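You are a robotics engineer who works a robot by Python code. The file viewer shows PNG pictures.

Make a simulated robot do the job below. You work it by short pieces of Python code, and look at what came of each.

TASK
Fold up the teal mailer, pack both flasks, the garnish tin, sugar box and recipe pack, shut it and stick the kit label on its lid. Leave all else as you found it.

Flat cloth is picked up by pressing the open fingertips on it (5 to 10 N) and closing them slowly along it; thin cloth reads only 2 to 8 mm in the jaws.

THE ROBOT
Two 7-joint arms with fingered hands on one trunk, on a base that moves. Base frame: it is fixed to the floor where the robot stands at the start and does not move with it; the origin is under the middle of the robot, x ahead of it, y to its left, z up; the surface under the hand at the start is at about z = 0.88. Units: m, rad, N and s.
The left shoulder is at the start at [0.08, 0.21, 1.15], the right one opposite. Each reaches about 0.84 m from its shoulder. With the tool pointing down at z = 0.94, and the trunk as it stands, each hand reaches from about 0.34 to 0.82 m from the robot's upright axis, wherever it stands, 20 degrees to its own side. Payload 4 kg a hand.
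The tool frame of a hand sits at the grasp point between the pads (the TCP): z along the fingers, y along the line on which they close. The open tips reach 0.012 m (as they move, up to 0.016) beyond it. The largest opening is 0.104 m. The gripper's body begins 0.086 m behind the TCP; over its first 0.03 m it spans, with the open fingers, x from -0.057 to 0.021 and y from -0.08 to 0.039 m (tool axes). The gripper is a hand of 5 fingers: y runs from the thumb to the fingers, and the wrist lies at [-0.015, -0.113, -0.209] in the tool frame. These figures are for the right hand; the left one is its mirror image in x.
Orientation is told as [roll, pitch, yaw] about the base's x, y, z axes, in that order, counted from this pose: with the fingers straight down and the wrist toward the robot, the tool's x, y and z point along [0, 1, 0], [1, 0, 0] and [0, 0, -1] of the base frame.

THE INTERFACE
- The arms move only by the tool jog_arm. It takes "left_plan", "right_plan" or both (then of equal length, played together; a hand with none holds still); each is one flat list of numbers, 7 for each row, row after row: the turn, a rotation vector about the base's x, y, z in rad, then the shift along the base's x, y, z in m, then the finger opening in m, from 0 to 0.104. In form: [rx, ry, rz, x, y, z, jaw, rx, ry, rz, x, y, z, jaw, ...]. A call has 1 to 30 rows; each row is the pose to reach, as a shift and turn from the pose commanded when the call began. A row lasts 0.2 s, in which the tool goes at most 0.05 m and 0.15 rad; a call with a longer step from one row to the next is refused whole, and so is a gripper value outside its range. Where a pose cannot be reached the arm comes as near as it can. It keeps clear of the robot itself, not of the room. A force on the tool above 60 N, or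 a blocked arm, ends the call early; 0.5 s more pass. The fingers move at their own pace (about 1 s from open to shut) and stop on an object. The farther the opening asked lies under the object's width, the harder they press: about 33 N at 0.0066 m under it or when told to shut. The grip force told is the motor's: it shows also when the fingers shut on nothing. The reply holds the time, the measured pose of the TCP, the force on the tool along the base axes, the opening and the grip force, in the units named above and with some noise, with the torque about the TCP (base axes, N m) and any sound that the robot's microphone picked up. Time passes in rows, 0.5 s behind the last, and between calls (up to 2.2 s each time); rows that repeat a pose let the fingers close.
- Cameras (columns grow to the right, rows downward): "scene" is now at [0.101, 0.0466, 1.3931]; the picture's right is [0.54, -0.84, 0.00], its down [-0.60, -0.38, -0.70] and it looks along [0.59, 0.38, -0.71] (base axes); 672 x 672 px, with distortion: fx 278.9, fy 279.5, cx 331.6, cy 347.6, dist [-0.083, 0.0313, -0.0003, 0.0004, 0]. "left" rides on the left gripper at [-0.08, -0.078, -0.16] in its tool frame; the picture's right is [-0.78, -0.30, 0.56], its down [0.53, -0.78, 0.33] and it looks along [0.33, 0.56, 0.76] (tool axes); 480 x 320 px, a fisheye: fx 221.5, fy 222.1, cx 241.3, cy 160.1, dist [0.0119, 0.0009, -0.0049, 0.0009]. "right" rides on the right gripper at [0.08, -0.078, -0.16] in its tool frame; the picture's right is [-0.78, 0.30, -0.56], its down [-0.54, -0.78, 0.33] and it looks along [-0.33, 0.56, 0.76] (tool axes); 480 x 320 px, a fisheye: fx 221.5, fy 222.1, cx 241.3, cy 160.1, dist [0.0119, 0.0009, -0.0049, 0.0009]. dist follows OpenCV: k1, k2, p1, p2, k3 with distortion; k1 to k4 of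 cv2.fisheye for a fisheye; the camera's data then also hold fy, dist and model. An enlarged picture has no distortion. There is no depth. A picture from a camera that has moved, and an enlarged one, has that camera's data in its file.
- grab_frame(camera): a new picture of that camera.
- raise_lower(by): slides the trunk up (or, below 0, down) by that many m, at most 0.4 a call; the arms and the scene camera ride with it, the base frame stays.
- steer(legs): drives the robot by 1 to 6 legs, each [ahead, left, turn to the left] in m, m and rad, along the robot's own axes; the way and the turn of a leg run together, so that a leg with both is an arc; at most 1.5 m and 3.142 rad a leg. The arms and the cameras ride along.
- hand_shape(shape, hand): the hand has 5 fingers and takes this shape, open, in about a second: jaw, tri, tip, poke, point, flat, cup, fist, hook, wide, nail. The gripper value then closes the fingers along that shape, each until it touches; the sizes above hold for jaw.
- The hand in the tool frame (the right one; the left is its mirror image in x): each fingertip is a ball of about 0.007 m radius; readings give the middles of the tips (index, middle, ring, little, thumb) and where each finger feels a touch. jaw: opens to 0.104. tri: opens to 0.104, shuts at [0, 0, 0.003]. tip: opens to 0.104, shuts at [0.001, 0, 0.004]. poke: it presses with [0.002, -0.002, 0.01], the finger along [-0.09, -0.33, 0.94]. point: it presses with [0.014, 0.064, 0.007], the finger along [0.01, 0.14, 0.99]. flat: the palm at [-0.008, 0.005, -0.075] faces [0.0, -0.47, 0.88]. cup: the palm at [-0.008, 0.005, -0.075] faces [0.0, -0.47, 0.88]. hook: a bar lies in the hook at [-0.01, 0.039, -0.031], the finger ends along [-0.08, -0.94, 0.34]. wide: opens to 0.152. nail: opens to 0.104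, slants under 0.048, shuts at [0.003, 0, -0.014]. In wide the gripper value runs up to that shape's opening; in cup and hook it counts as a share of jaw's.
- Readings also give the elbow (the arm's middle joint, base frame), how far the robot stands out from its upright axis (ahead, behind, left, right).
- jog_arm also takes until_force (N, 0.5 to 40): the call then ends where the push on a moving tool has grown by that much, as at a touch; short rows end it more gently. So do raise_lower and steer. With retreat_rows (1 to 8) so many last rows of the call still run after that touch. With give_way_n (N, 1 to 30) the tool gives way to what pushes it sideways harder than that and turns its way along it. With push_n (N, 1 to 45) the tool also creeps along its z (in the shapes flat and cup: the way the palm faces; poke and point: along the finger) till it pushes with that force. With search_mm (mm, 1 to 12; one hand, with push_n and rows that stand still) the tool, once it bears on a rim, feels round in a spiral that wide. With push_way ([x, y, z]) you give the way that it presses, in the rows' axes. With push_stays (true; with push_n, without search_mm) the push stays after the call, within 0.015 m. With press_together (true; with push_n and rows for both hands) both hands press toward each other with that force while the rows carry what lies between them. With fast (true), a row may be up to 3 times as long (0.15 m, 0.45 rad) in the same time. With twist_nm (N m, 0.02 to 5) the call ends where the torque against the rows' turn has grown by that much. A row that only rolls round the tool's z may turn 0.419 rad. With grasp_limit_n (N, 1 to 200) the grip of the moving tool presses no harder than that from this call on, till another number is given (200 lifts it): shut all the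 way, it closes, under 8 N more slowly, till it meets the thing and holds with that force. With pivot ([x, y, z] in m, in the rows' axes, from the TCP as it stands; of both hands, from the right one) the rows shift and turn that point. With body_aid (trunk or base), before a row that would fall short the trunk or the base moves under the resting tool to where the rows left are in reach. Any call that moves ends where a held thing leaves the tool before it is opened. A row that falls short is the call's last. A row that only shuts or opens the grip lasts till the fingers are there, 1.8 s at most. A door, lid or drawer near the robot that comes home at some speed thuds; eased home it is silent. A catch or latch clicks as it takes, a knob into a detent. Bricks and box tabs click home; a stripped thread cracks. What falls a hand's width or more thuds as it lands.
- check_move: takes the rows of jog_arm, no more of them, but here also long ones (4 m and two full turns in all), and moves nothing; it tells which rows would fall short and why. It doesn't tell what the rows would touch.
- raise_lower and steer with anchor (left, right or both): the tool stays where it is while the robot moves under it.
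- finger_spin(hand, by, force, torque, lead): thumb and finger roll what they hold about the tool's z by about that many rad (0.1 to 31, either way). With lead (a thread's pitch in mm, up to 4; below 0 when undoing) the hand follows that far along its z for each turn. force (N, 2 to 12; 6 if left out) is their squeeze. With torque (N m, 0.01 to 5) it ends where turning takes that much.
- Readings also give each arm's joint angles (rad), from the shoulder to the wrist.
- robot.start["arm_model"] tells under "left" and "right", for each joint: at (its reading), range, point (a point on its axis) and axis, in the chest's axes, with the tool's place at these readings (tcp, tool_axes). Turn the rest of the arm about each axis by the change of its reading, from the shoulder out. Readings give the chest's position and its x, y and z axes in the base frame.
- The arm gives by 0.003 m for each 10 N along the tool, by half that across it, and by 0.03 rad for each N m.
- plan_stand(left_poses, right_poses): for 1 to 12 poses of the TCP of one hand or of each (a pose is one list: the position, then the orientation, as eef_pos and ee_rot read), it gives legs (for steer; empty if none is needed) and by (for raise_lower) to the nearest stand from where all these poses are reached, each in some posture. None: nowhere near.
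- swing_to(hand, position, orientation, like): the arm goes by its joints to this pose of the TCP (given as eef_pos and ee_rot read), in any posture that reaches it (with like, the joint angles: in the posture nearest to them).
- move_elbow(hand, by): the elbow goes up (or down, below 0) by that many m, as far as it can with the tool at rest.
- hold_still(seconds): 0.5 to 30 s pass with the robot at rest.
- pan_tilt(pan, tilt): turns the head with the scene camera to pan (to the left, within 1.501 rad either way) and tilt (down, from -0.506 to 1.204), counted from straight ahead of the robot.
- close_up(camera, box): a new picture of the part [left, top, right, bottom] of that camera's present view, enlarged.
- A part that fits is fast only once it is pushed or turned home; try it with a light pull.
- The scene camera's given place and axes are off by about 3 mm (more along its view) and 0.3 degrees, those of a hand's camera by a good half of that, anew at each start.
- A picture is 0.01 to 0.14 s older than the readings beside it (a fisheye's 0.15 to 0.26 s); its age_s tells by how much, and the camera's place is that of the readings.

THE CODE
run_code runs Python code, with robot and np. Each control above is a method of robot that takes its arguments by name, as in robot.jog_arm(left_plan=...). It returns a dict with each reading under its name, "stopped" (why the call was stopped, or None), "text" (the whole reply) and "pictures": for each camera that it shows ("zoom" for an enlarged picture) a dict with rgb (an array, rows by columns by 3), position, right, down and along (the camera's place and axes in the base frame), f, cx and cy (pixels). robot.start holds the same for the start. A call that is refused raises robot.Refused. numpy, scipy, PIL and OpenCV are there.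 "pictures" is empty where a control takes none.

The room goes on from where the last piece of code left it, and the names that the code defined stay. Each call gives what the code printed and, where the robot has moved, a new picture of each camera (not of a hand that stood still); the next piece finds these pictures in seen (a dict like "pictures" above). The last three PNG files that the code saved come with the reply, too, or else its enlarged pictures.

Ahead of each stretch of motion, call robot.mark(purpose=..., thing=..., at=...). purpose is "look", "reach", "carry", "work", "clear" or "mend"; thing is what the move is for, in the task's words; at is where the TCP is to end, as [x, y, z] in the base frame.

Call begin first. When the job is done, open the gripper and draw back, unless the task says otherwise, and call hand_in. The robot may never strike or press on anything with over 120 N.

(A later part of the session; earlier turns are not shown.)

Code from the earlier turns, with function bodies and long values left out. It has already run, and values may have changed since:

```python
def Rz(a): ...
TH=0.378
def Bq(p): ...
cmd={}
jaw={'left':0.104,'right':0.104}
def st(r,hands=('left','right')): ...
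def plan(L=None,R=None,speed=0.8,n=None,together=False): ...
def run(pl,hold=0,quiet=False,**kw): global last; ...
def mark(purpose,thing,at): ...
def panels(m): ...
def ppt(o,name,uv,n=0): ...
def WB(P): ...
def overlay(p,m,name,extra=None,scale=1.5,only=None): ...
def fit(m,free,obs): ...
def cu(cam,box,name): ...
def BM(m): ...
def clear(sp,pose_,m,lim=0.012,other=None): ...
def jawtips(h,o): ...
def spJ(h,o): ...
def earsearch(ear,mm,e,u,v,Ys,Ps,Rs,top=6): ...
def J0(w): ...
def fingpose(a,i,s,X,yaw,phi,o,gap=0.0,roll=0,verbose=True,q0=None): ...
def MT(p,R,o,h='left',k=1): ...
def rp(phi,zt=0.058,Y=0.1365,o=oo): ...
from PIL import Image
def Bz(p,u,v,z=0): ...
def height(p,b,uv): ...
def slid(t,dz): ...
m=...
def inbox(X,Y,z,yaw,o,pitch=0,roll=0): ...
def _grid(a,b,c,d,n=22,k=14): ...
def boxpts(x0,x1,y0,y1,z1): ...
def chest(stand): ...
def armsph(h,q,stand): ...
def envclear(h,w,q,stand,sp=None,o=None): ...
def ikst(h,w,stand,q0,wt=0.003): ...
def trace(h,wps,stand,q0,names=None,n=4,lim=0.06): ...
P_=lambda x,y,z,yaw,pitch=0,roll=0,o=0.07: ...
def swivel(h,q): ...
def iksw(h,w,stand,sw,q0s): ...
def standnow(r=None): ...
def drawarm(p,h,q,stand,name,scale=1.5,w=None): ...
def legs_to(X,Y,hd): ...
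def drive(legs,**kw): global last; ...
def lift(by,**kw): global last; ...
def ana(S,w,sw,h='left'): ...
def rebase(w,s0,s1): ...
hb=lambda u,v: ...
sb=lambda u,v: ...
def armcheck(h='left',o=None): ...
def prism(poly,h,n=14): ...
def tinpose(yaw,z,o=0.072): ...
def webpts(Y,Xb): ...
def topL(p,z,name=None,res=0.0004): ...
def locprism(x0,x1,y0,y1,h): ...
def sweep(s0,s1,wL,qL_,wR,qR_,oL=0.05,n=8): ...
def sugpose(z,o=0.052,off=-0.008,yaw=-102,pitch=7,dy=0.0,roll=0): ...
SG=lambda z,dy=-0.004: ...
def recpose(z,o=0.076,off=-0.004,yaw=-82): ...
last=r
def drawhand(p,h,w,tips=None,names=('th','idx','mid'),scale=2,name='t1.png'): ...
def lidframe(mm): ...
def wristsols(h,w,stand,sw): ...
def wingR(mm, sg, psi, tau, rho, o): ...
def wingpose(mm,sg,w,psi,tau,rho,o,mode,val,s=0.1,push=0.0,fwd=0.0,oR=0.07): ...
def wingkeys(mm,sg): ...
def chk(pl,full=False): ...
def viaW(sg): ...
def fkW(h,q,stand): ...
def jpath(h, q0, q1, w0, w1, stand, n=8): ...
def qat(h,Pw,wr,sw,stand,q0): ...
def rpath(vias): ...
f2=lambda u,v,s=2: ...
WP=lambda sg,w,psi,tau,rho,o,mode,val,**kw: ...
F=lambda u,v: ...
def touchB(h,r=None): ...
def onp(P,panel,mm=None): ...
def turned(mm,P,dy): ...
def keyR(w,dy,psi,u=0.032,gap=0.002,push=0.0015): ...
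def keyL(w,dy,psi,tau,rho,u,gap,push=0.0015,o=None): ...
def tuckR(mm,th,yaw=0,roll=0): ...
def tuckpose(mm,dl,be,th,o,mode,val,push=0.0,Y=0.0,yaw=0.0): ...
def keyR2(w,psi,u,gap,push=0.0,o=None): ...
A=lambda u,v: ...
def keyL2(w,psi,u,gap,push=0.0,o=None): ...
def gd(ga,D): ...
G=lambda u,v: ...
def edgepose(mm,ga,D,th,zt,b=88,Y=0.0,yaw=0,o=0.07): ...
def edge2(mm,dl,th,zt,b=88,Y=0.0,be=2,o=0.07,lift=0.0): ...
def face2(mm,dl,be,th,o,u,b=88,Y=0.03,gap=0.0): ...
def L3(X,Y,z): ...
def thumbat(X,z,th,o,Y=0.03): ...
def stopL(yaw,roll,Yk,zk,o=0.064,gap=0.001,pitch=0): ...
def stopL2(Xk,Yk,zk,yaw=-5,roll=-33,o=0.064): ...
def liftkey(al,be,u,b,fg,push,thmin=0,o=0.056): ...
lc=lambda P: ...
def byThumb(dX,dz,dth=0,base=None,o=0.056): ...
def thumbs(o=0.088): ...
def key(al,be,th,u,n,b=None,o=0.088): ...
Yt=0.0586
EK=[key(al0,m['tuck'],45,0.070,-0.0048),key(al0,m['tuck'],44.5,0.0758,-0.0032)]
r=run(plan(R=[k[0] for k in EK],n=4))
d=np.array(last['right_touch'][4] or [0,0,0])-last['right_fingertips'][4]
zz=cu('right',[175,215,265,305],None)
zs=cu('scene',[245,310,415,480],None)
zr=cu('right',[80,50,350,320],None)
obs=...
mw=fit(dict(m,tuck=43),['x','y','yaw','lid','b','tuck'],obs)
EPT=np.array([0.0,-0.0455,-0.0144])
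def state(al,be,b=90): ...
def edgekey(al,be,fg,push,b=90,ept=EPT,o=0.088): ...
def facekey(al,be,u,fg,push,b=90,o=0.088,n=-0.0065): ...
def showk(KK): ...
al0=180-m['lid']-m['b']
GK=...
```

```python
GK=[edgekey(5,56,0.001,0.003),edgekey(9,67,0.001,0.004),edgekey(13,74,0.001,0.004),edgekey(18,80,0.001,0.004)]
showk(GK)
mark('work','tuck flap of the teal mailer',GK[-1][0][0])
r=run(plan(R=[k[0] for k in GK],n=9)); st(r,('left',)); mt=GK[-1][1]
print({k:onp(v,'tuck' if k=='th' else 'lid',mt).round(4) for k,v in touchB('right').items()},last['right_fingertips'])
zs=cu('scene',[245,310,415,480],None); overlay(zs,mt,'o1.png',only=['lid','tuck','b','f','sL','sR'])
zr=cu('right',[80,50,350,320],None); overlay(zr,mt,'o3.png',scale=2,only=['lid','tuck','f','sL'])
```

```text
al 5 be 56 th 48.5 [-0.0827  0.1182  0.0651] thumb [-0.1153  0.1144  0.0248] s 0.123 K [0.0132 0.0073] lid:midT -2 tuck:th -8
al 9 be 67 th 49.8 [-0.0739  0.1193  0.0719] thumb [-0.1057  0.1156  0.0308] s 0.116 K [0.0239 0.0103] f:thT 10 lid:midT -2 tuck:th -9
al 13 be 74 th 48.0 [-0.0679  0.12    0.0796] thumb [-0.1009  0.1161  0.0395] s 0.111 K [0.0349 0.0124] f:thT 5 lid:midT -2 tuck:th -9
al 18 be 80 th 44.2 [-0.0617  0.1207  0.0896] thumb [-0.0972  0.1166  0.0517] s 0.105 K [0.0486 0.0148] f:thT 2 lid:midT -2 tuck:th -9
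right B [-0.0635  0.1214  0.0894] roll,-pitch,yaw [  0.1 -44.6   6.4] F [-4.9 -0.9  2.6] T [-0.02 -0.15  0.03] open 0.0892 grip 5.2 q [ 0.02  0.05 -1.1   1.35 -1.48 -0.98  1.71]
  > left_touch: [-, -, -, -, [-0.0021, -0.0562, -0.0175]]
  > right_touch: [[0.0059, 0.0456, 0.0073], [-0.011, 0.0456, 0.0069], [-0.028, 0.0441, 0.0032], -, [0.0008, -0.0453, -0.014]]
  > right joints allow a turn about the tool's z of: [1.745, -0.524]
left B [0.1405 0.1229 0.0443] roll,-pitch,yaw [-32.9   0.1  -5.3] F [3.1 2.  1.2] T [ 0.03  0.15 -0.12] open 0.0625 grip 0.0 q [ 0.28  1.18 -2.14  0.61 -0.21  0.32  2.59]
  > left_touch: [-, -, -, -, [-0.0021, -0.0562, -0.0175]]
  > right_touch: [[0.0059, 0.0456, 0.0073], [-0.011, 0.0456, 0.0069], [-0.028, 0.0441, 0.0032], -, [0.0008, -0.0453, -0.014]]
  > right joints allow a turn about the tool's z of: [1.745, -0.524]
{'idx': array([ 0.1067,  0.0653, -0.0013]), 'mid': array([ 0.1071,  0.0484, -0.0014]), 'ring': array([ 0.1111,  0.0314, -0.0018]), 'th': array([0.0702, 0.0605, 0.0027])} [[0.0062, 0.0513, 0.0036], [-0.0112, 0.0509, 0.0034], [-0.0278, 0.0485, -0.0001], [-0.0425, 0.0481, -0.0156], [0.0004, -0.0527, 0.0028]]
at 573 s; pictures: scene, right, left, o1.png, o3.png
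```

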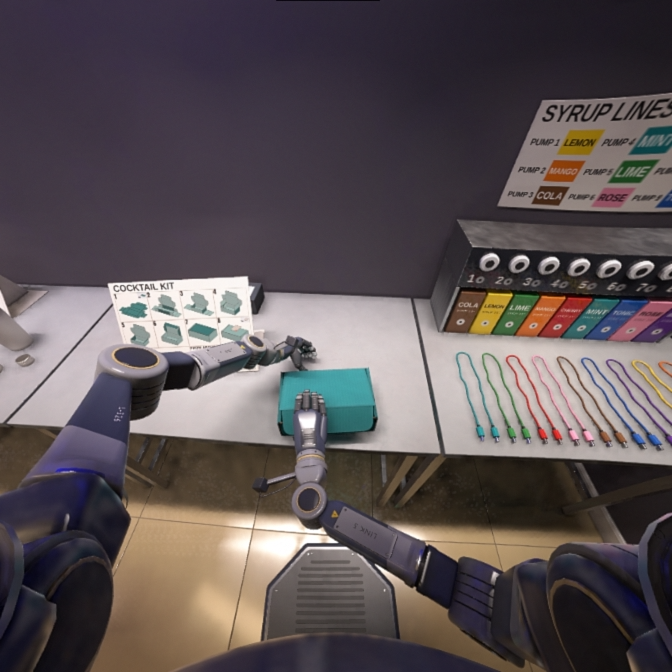

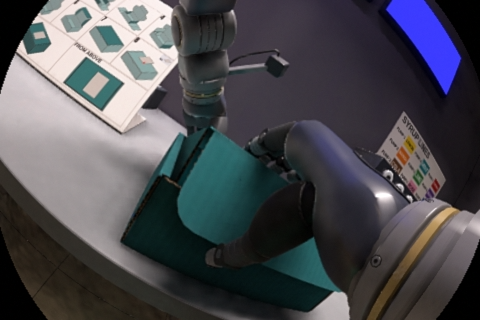

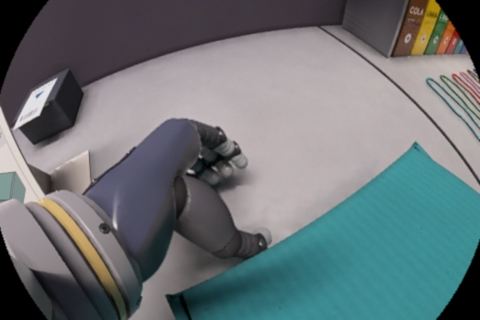

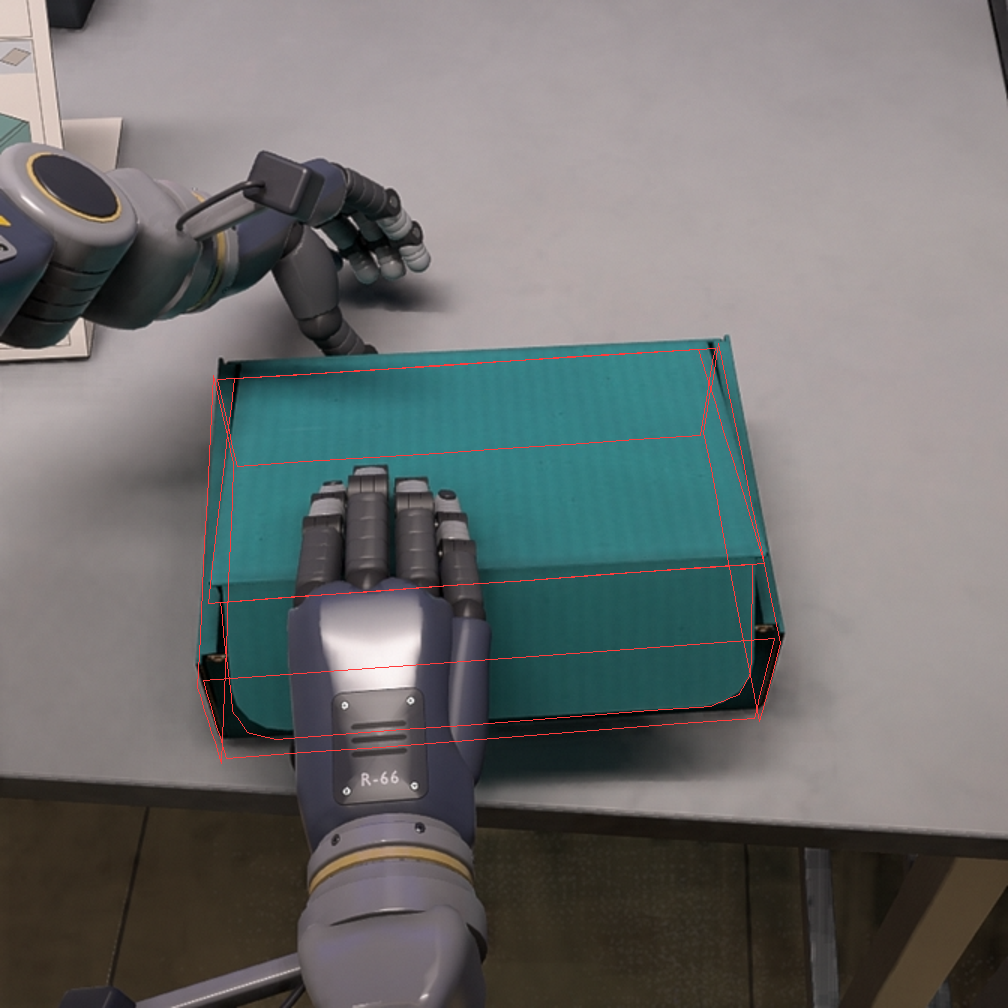

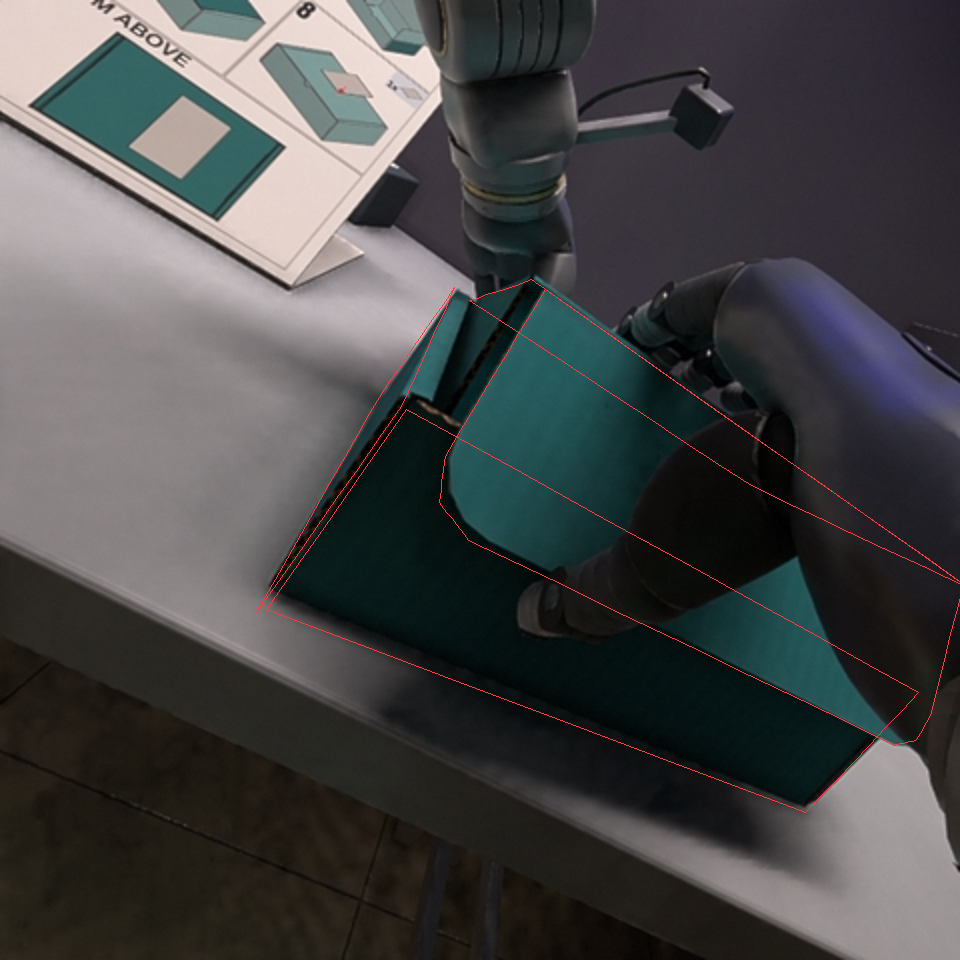

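```python
zs=cu('scene',[245,310,415,480],None); Image.fromarray(zs['rgb']).resize((1008,1008),Image.BICUBIC).save('z1.png')
zr=cu('right',[80,50,350,320],None); Image.fromarray(np.clip((np.array(Image.fromarray(zr['rgb']).resize((960,960),Image.BICUBIC))/255.)**0.7*255,0,255).astype('uint8')).save('z2.png')
```

```text
at 573 s; pictures: z1.png, z2.png
```

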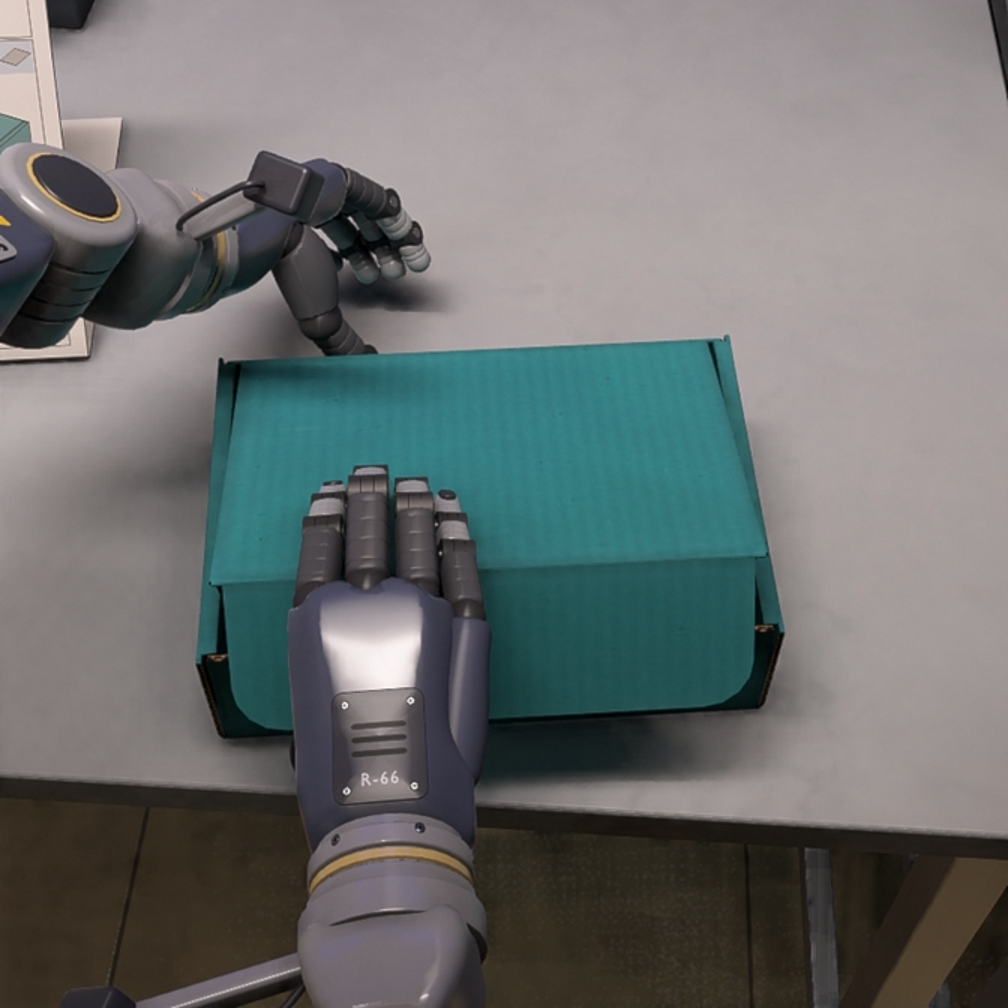

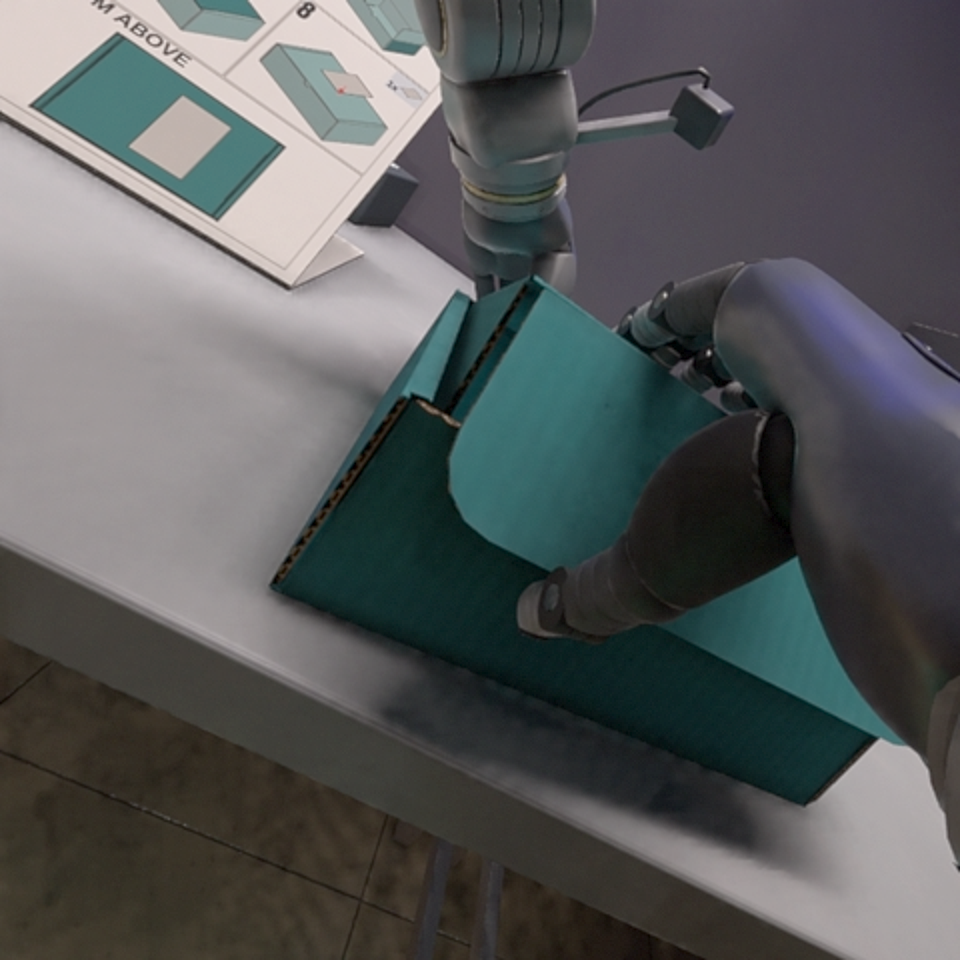

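```python
import inspect
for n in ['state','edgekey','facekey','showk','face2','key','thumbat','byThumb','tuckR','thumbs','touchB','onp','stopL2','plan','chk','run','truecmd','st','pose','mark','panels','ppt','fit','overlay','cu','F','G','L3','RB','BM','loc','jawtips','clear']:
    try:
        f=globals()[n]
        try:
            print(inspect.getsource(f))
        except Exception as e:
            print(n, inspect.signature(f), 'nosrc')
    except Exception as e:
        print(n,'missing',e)
print(m)
zs=cu('scene',[245,310,415,480],None); zr=cu('right',[80,50,350,320],None)
```

```text
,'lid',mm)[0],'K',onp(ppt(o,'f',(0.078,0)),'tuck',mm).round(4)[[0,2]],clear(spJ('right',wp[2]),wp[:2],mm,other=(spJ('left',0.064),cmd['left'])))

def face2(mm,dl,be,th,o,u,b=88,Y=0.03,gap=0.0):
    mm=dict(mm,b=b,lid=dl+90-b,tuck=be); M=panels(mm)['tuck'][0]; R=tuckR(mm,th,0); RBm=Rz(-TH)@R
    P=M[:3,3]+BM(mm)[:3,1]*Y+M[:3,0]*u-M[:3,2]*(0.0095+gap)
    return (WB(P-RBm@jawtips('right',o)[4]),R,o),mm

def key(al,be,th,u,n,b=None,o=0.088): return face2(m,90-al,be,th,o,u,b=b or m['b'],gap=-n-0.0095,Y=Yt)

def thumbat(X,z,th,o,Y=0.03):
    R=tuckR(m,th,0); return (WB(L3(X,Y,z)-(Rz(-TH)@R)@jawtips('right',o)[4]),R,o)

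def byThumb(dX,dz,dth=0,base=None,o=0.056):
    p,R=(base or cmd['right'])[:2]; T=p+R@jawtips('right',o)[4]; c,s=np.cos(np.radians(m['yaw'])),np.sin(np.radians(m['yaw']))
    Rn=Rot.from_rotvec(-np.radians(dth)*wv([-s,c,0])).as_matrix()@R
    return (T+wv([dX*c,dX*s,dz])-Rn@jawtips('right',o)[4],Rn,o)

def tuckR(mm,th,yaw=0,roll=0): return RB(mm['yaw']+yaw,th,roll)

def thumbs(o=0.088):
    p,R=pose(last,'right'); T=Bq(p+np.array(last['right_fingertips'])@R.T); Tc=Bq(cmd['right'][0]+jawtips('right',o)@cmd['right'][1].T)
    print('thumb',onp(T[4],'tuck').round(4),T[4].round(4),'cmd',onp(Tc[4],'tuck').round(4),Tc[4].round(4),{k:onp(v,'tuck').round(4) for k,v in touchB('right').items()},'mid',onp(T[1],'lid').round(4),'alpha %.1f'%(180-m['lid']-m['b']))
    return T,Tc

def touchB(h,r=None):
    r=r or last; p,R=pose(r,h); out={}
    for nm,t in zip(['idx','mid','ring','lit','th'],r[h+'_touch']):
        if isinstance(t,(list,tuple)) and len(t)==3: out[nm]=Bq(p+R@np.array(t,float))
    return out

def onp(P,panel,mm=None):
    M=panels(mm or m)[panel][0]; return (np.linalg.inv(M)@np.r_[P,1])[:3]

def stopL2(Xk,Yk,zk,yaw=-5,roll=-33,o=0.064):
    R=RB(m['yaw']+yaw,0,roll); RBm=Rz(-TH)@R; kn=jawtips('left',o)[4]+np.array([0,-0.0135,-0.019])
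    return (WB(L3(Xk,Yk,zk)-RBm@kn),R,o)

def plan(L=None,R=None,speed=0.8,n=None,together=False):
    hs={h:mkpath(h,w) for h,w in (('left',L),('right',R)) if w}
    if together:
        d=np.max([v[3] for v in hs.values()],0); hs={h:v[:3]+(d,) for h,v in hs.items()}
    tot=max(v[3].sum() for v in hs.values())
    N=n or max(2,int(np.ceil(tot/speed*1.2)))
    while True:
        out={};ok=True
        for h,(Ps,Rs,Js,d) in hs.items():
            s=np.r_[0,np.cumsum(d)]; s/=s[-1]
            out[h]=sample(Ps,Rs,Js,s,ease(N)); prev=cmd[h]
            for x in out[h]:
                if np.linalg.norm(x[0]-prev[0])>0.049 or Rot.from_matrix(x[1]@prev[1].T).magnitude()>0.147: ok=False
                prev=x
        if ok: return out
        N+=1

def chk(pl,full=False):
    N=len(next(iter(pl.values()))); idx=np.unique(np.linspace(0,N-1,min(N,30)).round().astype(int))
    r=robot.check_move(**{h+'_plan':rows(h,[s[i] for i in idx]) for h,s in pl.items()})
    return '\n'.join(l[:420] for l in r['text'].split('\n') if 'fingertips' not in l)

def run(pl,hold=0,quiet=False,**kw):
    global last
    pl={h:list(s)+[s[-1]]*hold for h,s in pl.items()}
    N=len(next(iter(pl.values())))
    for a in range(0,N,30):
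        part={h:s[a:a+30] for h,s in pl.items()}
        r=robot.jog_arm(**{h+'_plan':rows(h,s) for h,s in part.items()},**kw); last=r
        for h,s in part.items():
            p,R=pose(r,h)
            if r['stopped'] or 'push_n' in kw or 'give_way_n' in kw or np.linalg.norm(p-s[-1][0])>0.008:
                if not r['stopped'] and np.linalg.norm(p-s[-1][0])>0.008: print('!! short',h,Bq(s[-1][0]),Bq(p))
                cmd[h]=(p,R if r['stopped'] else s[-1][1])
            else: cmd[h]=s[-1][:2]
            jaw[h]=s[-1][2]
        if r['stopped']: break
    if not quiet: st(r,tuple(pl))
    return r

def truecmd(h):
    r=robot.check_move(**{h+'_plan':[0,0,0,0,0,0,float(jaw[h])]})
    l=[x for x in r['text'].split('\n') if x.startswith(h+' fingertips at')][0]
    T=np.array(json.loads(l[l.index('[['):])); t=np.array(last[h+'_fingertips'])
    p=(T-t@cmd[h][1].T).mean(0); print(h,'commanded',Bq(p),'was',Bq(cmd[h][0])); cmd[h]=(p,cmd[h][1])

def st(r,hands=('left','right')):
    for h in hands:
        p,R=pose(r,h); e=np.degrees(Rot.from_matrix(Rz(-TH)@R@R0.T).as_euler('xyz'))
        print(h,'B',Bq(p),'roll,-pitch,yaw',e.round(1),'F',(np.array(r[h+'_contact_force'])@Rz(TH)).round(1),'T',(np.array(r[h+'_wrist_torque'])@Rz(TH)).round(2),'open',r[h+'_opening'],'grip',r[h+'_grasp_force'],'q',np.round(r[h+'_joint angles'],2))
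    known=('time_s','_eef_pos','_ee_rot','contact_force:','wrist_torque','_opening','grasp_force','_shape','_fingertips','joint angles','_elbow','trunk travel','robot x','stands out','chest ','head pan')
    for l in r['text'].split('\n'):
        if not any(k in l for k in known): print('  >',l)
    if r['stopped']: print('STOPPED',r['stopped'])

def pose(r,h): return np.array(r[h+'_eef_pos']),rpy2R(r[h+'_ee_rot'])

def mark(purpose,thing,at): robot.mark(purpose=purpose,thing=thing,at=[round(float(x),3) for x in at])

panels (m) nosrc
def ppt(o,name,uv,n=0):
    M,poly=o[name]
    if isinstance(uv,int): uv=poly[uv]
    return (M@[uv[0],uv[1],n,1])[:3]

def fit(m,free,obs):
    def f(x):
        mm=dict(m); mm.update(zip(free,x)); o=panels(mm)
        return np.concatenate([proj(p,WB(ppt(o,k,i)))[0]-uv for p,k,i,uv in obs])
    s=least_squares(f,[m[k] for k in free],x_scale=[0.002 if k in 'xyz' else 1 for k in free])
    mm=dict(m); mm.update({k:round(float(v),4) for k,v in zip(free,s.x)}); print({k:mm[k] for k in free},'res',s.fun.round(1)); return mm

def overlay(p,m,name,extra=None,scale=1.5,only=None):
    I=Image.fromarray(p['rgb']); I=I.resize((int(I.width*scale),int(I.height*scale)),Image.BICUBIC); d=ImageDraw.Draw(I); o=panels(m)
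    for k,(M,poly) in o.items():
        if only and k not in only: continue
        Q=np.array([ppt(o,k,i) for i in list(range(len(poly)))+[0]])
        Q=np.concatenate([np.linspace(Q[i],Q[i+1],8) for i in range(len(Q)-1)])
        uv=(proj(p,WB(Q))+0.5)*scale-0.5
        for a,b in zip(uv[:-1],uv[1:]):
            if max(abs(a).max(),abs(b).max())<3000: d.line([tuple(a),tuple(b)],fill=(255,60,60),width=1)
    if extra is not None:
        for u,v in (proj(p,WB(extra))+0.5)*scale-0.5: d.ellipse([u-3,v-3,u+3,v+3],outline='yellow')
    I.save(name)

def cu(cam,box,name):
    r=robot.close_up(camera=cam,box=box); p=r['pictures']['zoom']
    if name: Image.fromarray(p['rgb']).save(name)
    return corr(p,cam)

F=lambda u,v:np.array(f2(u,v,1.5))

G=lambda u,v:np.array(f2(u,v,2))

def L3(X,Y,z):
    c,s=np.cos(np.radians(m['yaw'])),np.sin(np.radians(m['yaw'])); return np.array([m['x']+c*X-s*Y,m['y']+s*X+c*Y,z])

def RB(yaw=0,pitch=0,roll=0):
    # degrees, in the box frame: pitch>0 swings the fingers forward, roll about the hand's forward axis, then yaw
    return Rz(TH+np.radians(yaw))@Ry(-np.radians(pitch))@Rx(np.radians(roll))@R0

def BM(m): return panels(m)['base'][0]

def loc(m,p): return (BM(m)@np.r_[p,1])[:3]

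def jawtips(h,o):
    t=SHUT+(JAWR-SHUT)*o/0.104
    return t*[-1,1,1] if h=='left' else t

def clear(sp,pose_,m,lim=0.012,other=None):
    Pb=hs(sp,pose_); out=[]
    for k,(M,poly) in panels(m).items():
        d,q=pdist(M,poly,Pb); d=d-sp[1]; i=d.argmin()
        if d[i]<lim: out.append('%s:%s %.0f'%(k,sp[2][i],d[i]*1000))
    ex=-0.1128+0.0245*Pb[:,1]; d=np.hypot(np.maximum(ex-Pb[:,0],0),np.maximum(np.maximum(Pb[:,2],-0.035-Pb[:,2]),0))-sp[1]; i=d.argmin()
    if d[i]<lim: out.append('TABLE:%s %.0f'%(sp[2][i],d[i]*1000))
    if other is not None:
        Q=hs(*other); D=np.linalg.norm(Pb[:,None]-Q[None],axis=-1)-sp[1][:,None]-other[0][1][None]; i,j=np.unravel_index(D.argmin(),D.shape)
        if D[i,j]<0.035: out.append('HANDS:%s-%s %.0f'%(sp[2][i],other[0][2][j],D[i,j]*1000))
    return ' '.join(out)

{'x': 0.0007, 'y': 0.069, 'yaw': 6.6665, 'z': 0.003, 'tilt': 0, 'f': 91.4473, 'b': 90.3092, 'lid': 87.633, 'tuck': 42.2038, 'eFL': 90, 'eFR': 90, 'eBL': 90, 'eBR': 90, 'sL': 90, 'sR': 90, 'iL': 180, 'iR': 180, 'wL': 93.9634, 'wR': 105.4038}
at 573 s; pictures: 820_zoom.png, 821_zoom.png
```

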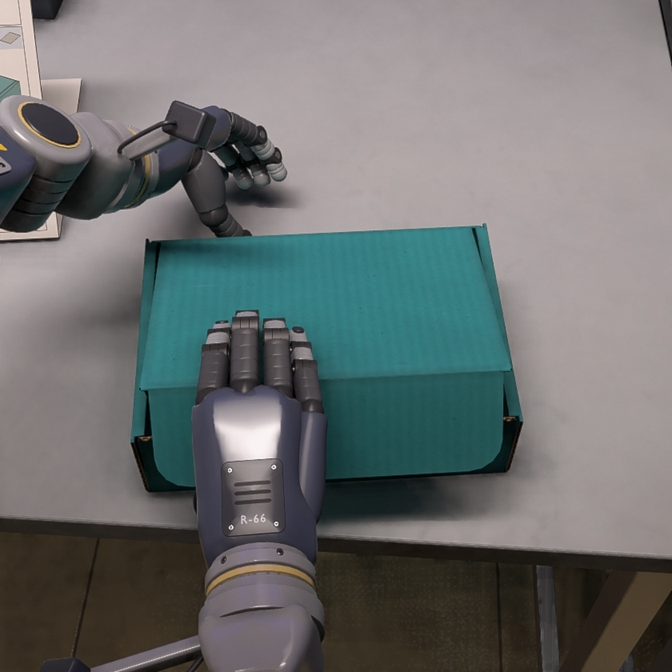

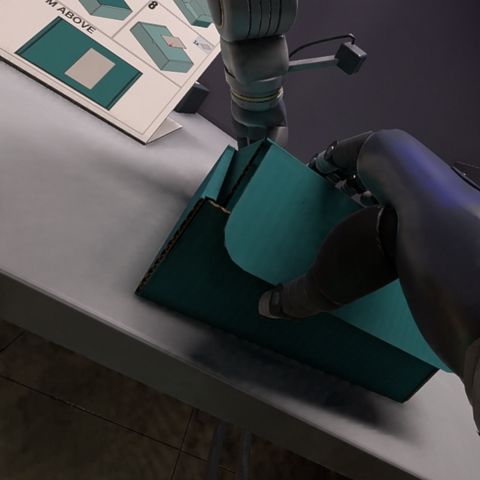

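```python
print(EPT,Yt)
m=dict(m,lid=71,tuck=78,f=88.5)
obs=[(zs,'lid',1,F(211,585)),(zs,'lid',2,F(768,555)),(zs,'f',1,F(779,628)),(zs,'f',2,F(200,660)),(zs,'b',1,F(224,362)),(zs,'b',2,F(725,339)),(zs,'tuck',4,F(712,704)),(zr,'tuck',3,G(482,537)),(zr,'f',3,G(275,587)),(zr,'tuck',0,G(545,288)),(zr,'lid',1,G(532,279))]
m=fit(m,['x','y','yaw','f','b','lid','tuck'],obs)
overlay(zs,m,'a.png',only=['f','b','lid','tuck','wL','wR']); overlay(zr,m,'b.png',scale=2,only=['f','b','lid','tuck','wL','wR'])
r=robot.hold_still(seconds=0.5) if False else None
st(last); thumbs()
for k,(M,poly) in panels(m).items():
    if k in('tuck','lid','wL','f'): print(k,np.array(poly).round(4).tolist())
```

```text
[ 0.     -0.0455 -0.0144] 0.0586
{'x': 0.0074, 'y': 0.0673, 'yaw': 5.6776, 'f': 91.6989, 'b': 89.5804, 'lid': 72.8393, 'tuck': 73.3021} res [ 0.9  0.3 -1.9 -0.3 -3.   0.2  4.5  0.7  1.3  1.6 -2.7  0.6  1.5  1.7 -2.3 -4.   3.   1.6 -0.2  0.7 -0.3  0.5]
left B [0.1405 0.1229 0.0443] roll,-pitch,yaw [-32.9   0.1  -5.3] F [3.1 2.  1.2] T [ 0.03  0.15 -0.12] open 0.0625 grip 0.0 q [ 0.28  1.18 -2.14  0.61 -0.21  0.32  2.59]
right B [-0.0635  0.1214  0.0894] roll,-pitch,yaw [  0.1 -44.6   6.4] F [-4.9 -0.9  2.6] T [-0.02 -0.15  0.03] open 0.0892 grip 5.2 q [ 0.02  0.05 -1.1   1.35 -1.48 -0.98  1.71]
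  > left_touch: [-, -, -, -, [-0.0021, -0.0562, -0.0175]]
  > right_touch: [[0.0059, 0.0456, 0.0073], [-0.011, 0.0456, 0.0069], [-0.028, 0.0441, 0.0032], -, [0.0008, -0.0453, -0.014]]
  > right joints allow a turn about the tool's z of: [1.745, -0.524]
thumb [0.0834 0.0608 0.0184] [-0.0989  0.1178  0.0504] cmd [0.0814 0.0594 0.019 ] [-0.0972  0.1166  0.0517] {'idx': array([-0.0121,  0.0673,  0.0417]), 'mid': array([-0.0123,  0.0504,  0.0416]), 'ring': array([-0.0117,  0.0333,  0.0379]), 'th': array([0.0729, 0.0611, 0.0033])} mid [ 0.1153  0.0502 -0.0062] alpha 17.6
f [[0.0, 0.1255], [0.078, 0.1255], [0.078, -0.1255], [0.0, -0.1255]]
lid [[0.0, 0.117], [0.158, 0.117], [0.158, -0.117], [0.0, -0.117]]
tuck [[0.0, 0.112], [0.055, 0.112], [0.066, 0.107], [0.071, 0.095], [0.071, -0.095], [0.066, -0.107], [0.055, -0.112], [0.0, -0.112]]
wL [[0.0, -0.001], [0.018, -0.005], [0.036, -0.018], [0.053, -0.04], [0.069, -0.068], [0.069, -0.127], [0.0, -0.151]]
at 573 s; pictures: a.png, b.png
```

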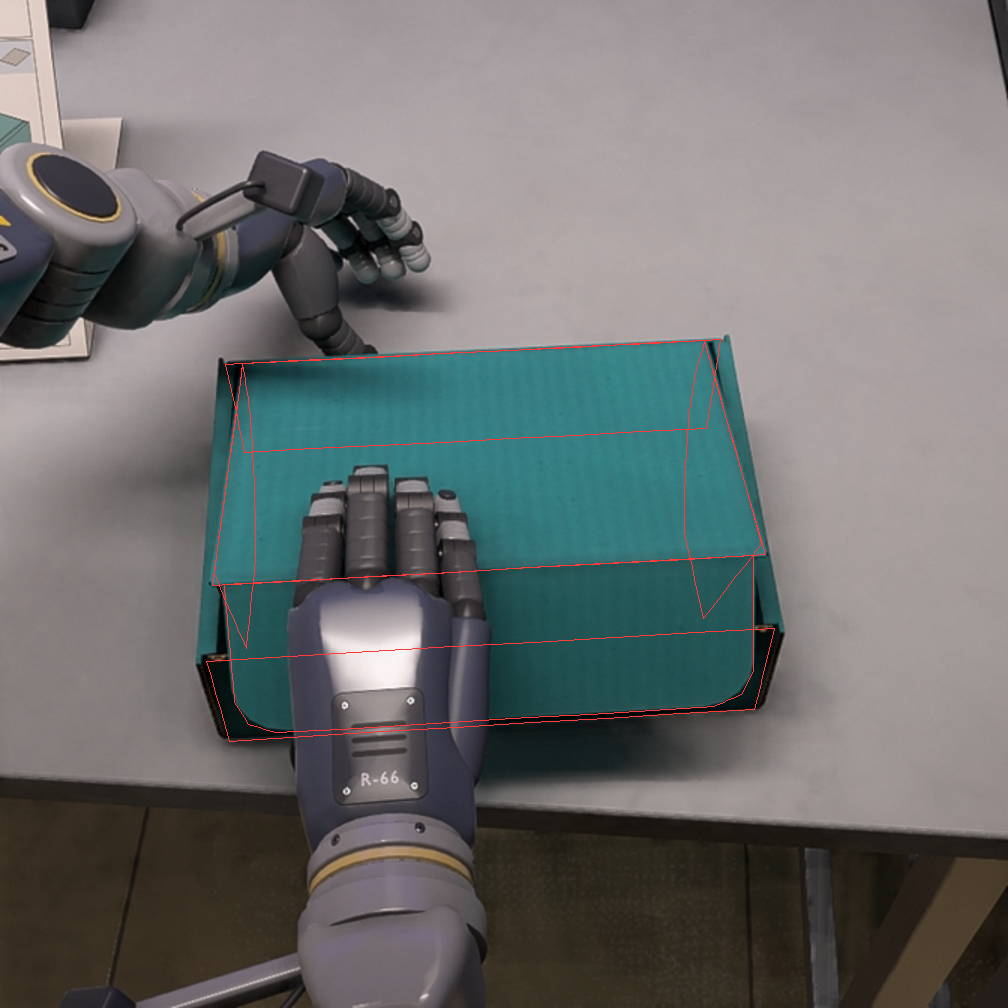

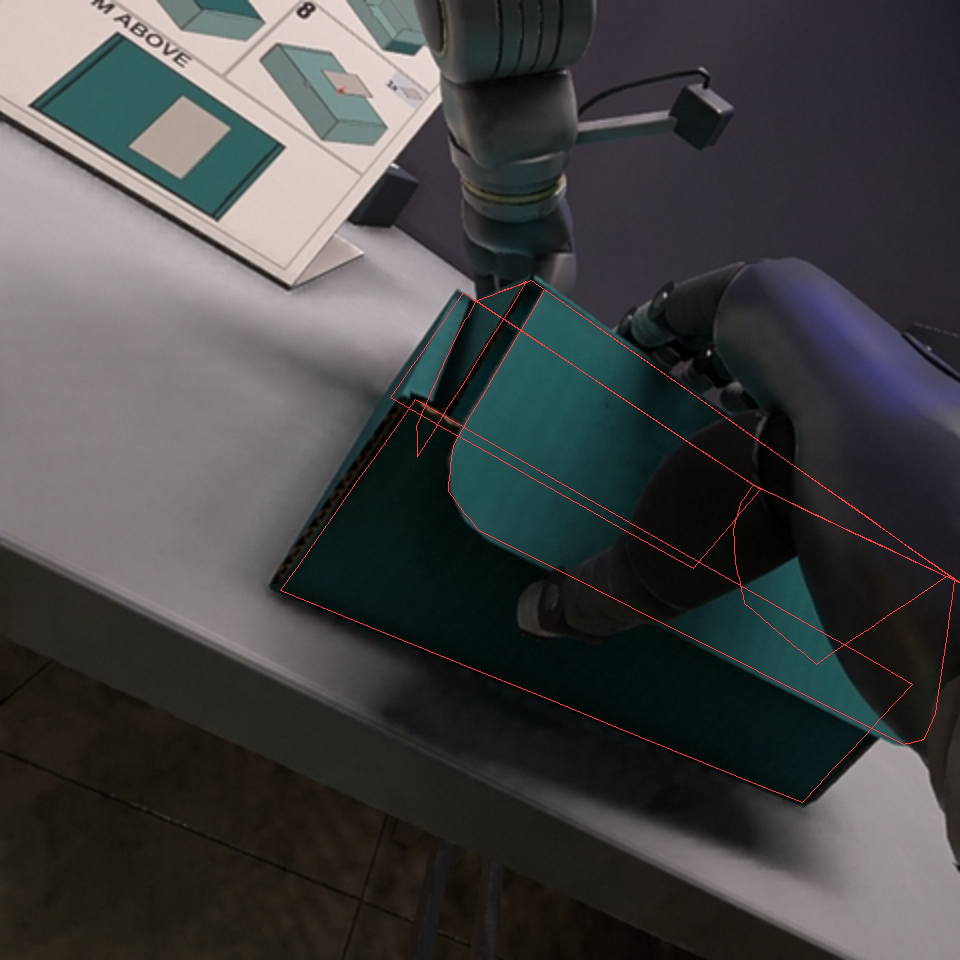

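```python
m=dict(m,f=90)
KK=[edgekey(al,be,0.001,0.004) for al,be in [(18,73),(21,79),(25,85),(29,90),(33,95),(36,99),(38,102),(40,105)]]
showk(KK)
print(Bq(cmd['right'][0]),jaw)
for wp,mm,th in KK:
    T=Bq(wp[0]+jawtips('right',wp[2])@wp[1].T); Bi=np.linalg.inv(BM(m))
    print('thumb local',(Bi@np.r_[T[4],1])[:3].round(4),'edge',(Bi@np.r_[ppt(panels(mm),'tuck',(0.071,Yt)),1])[:3].round(4),'wall top',(Bi@np.r_[ppt(panels(mm),'f',(0.078,Yt)),1])[:3].round(4))
print(chk(plan(R=[k[0] for k in KK[1:]])))
```

```text
al 18 be 73 th 42.5 [-0.0608  0.1194  0.0928] thumb [-0.0975  0.1158  0.0561] s 0.111 K [0.0475 0.019 ] f:thT 9 lid:midT -2 tuck:th -9
al 21 be 79 th 40.8 [-0.0544  0.12    0.0972] thumb [-0.0922  0.1163  0.0616] s 0.106 K [0.0565 0.0182] f:thT 3 lid:midT -2 tuck:th -9
al 25 be 85 th 37.5 [-0.047   0.1208  0.1036] thumb [-0.0867  0.1168  0.0702] s 0.100 K [0.0681 0.0176] f:thT -2 lid:midT -2 tuck:th -9
al 29 be 90 th 33.5 [-0.0399  0.1215  0.1096] thumb [-0.0819  0.1173  0.0791] s 0.094 K [0.0794 0.0168] f:thT -7 lid:midT -2 tuck:th -9
al 33 be 95 th 29.0 [-0.0323  0.1222  0.1148] thumb [-0.0765  0.1178  0.0877] s 0.087 K [0.0907 0.0148] f:thT 0 lid:midT -2 tuck:th -9
al 36 be 99 th 25.5 [-0.0261  0.1229  0.1182] thumb [-0.0718  0.1183  0.0939] s 0.081 K [0.0992 0.0122] f:thT 8 lid:midT -2 tuck:th -9
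al 38 be 102 th 22.8 [-0.0214  0.1233  0.1198] thumb [-0.0683  0.1187  0.0977] s 0.077 K [0.1048 0.0094] lid:midT -2 tuck:th -9
al 40 be 105 th 19.8 [-0.0167  0.1238  0.121 ] thumb [-0.0646  0.119   0.1014] s 0.072 K [0.1103 0.0062] lid:midT -2 tuck:th -9
[-0.0617  0.1207  0.0896] {'left': 0.064, 'right': np.float64(0.088)}
thumb local [-0.0996  0.0586  0.0531] edge [-0.11    0.0586  0.0697] wall top [-0.081  -0.0586  0.078 ]
thumb local [-0.0942  0.0586  0.0586] edge [-0.1041  0.0586  0.0754] wall top [-0.081  -0.0586  0.078 ]
thumb local [-0.0888  0.0586  0.0672] edge [-0.0977  0.0586  0.0843] wall top [-0.081  -0.0586  0.078 ]
thumb local [-0.0839  0.0586  0.0761] edge [-0.0916  0.0586  0.0935] wall top [-0.081  -0.0586  0.078 ]
thumb local [-0.0785  0.0586  0.0847] edge [-0.0848  0.0586  0.1024] wall top [-0.081  -0.0586  0.078 ]
thumb local [-0.0738  0.0586  0.0909] edge [-0.0791  0.0586  0.1086] wall top [-0.081  -0.0586  0.078 ]
thumb local [-0.0702  0.0586  0.0947] edge [-0.0746  0.0586  0.1125] wall top [-0.081  -0.0586  0.078 ]
thumb local [-0.0666  0.0586  0.0984] edge [-0.07    0.0586  0.1162] wall top [-0.081  -0.0586  0.078 ]
every row is in reach
at 573 s; pictures: scene
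```

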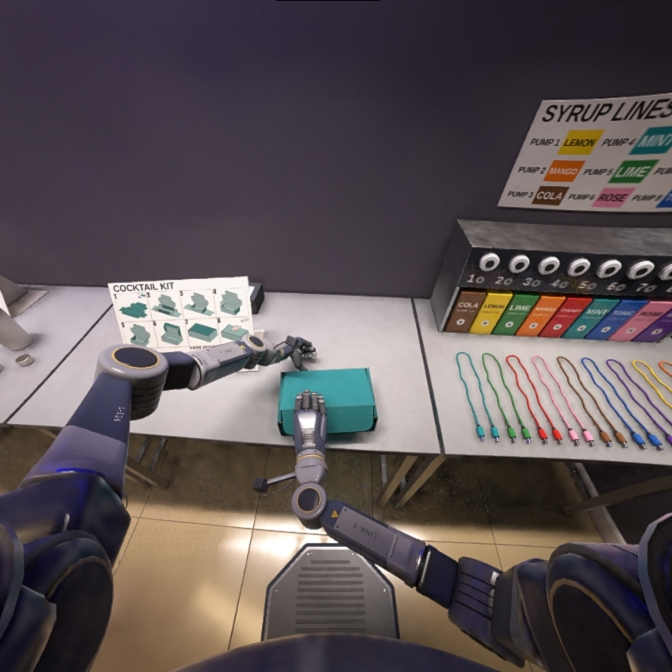

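```python
KK=[edgekey(al,be,0.001,0.004) for al,be in [(22,75),(26,78),(30,83),(33,88),(35,93),(36,98),(36,102)]]
showk(KK)
print(chk(plan(R=[k[0] for k in KK])))
```

```text
al 22 be 75 th 38.8 [-0.0578  0.1197  0.1017] thumb [-0.0968  0.1158  0.0675] s 0.109 K [0.0574 0.0238] f:thT 8 lid:midT -2 tuck:th -9
al 26 be 78 th 35.2 [-0.0534  0.1201  0.1098] thumb [-0.0944  0.1161  0.078 ] s 0.107 K [0.0677 0.0275] f:thT 5 lid:midT -2 tuck:th -9
al 30 be 83 th 32.0 [-0.0465  0.1208  0.1162] thumb [-0.0893  0.1166  0.0868] s 0.102 K [0.079 0.028] f:thT 2 lid:midT -2 tuck:th -9
al 33 be 88 th 29.2 [-0.0397  0.1215  0.1196] thumb [-0.0838  0.1171  0.0923] s 0.096 K [0.0882 0.0258] f:thT 4 lid:midT -2 tuck:th -9
al 35 be 93 th 27.2 [-0.0332  0.1221  0.1204] thumb [-0.0783  0.1177  0.0947] s 0.090 K [0.095  0.0209] f:thT 7 lid:midT -2 tuck:th -9
al 36 be 98 th 25.5 [-0.0271  0.1228  0.1188] thumb [-0.0729  0.1182  0.0944] s 0.083 K [0.0989 0.0139] f:thT 8 lid:midT -2 tuck:th -9
al 36 be 102 th 24.8 [-0.0226  0.1232  0.116 ] thumb [-0.0687  0.1186  0.0923] s 0.077 K [0.0997 0.007 ] f:thT 8 lid:midT -2 tuck:th -9
every row is in reach
at 573 s; pictures: scene
```

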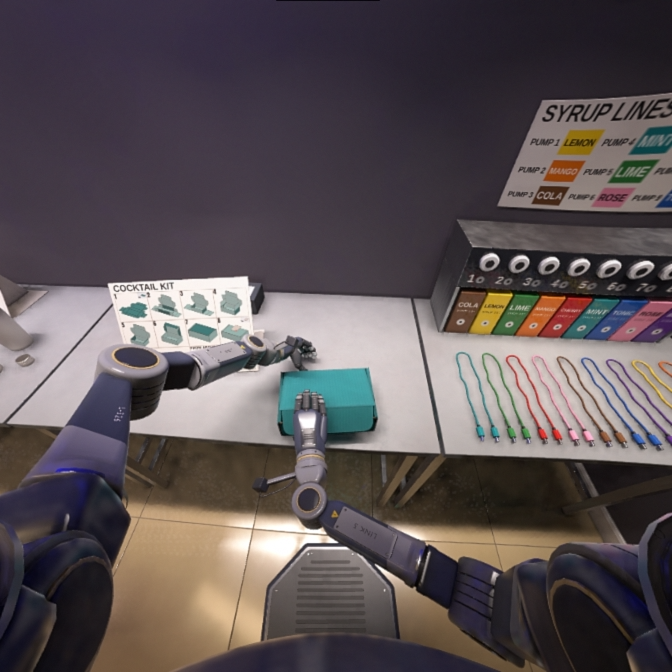

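```python
KK=[edgekey(al,be,0.0015,0.004) for al,be in [(23,75),(27,78),(31,83),(34,88)]]
mark('work','teal mailer: crease the tuck flap',KK[-1][0][0])
r=run(plan(R=[k[0] for k in KK],n=12),hold=1)
m=KK[-1][1]; thumbs()
zs=cu('scene',[245,310,415,480],None); zr=cu('right',[80,50,350,320],None)
overlay(zs,m,'a.png',only=['f','b','lid','tuck']); overlay(zr,m,'b.png',scale=2,only=['f','b','lid','tuck'])
```

```text
right B [-0.0391  0.1219  0.1226] roll,-pitch,yaw [ -0.  -29.2   5.9] F [-4.4 -0.2  2.7] T [-0.07 -0.2   0.03] open 0.0882 grip 5.7 q [-0.05  0.23 -1.02  1.54 -0.86 -1.1   1.24]
  > left_touch: [-, -, -, -, [-0.001, -0.0551, -0.0172]]
  > right_touch: [[0.0059, 0.0464, 0.0061], [-0.0111, 0.0458, 0.007], [-0.0281, 0.0442, 0.0024], -, [0.0, -0.0461, -0.0149]]
  > right joints allow a turn about the tool's z of: [2.269, -4.712]
thumb [0.0823 0.0592 0.0159] [-0.0836  0.1177  0.0944] cmd [0.0816 0.0586 0.0154] [-0.0834  0.1172  0.0953] {'idx': array([-0.0063,  0.065 ,  0.0604]), 'mid': array([-0.0054,  0.048 ,  0.061 ]), 'ring': array([-0.0059,  0.031 ,  0.0562]), 'th': array([0.0689, 0.0588, 0.0026])} mid [ 0.0978  0.0479 -0.0094] alpha 34.0
at 576 s; pictures: scene, right, left, a.png, b.png
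```

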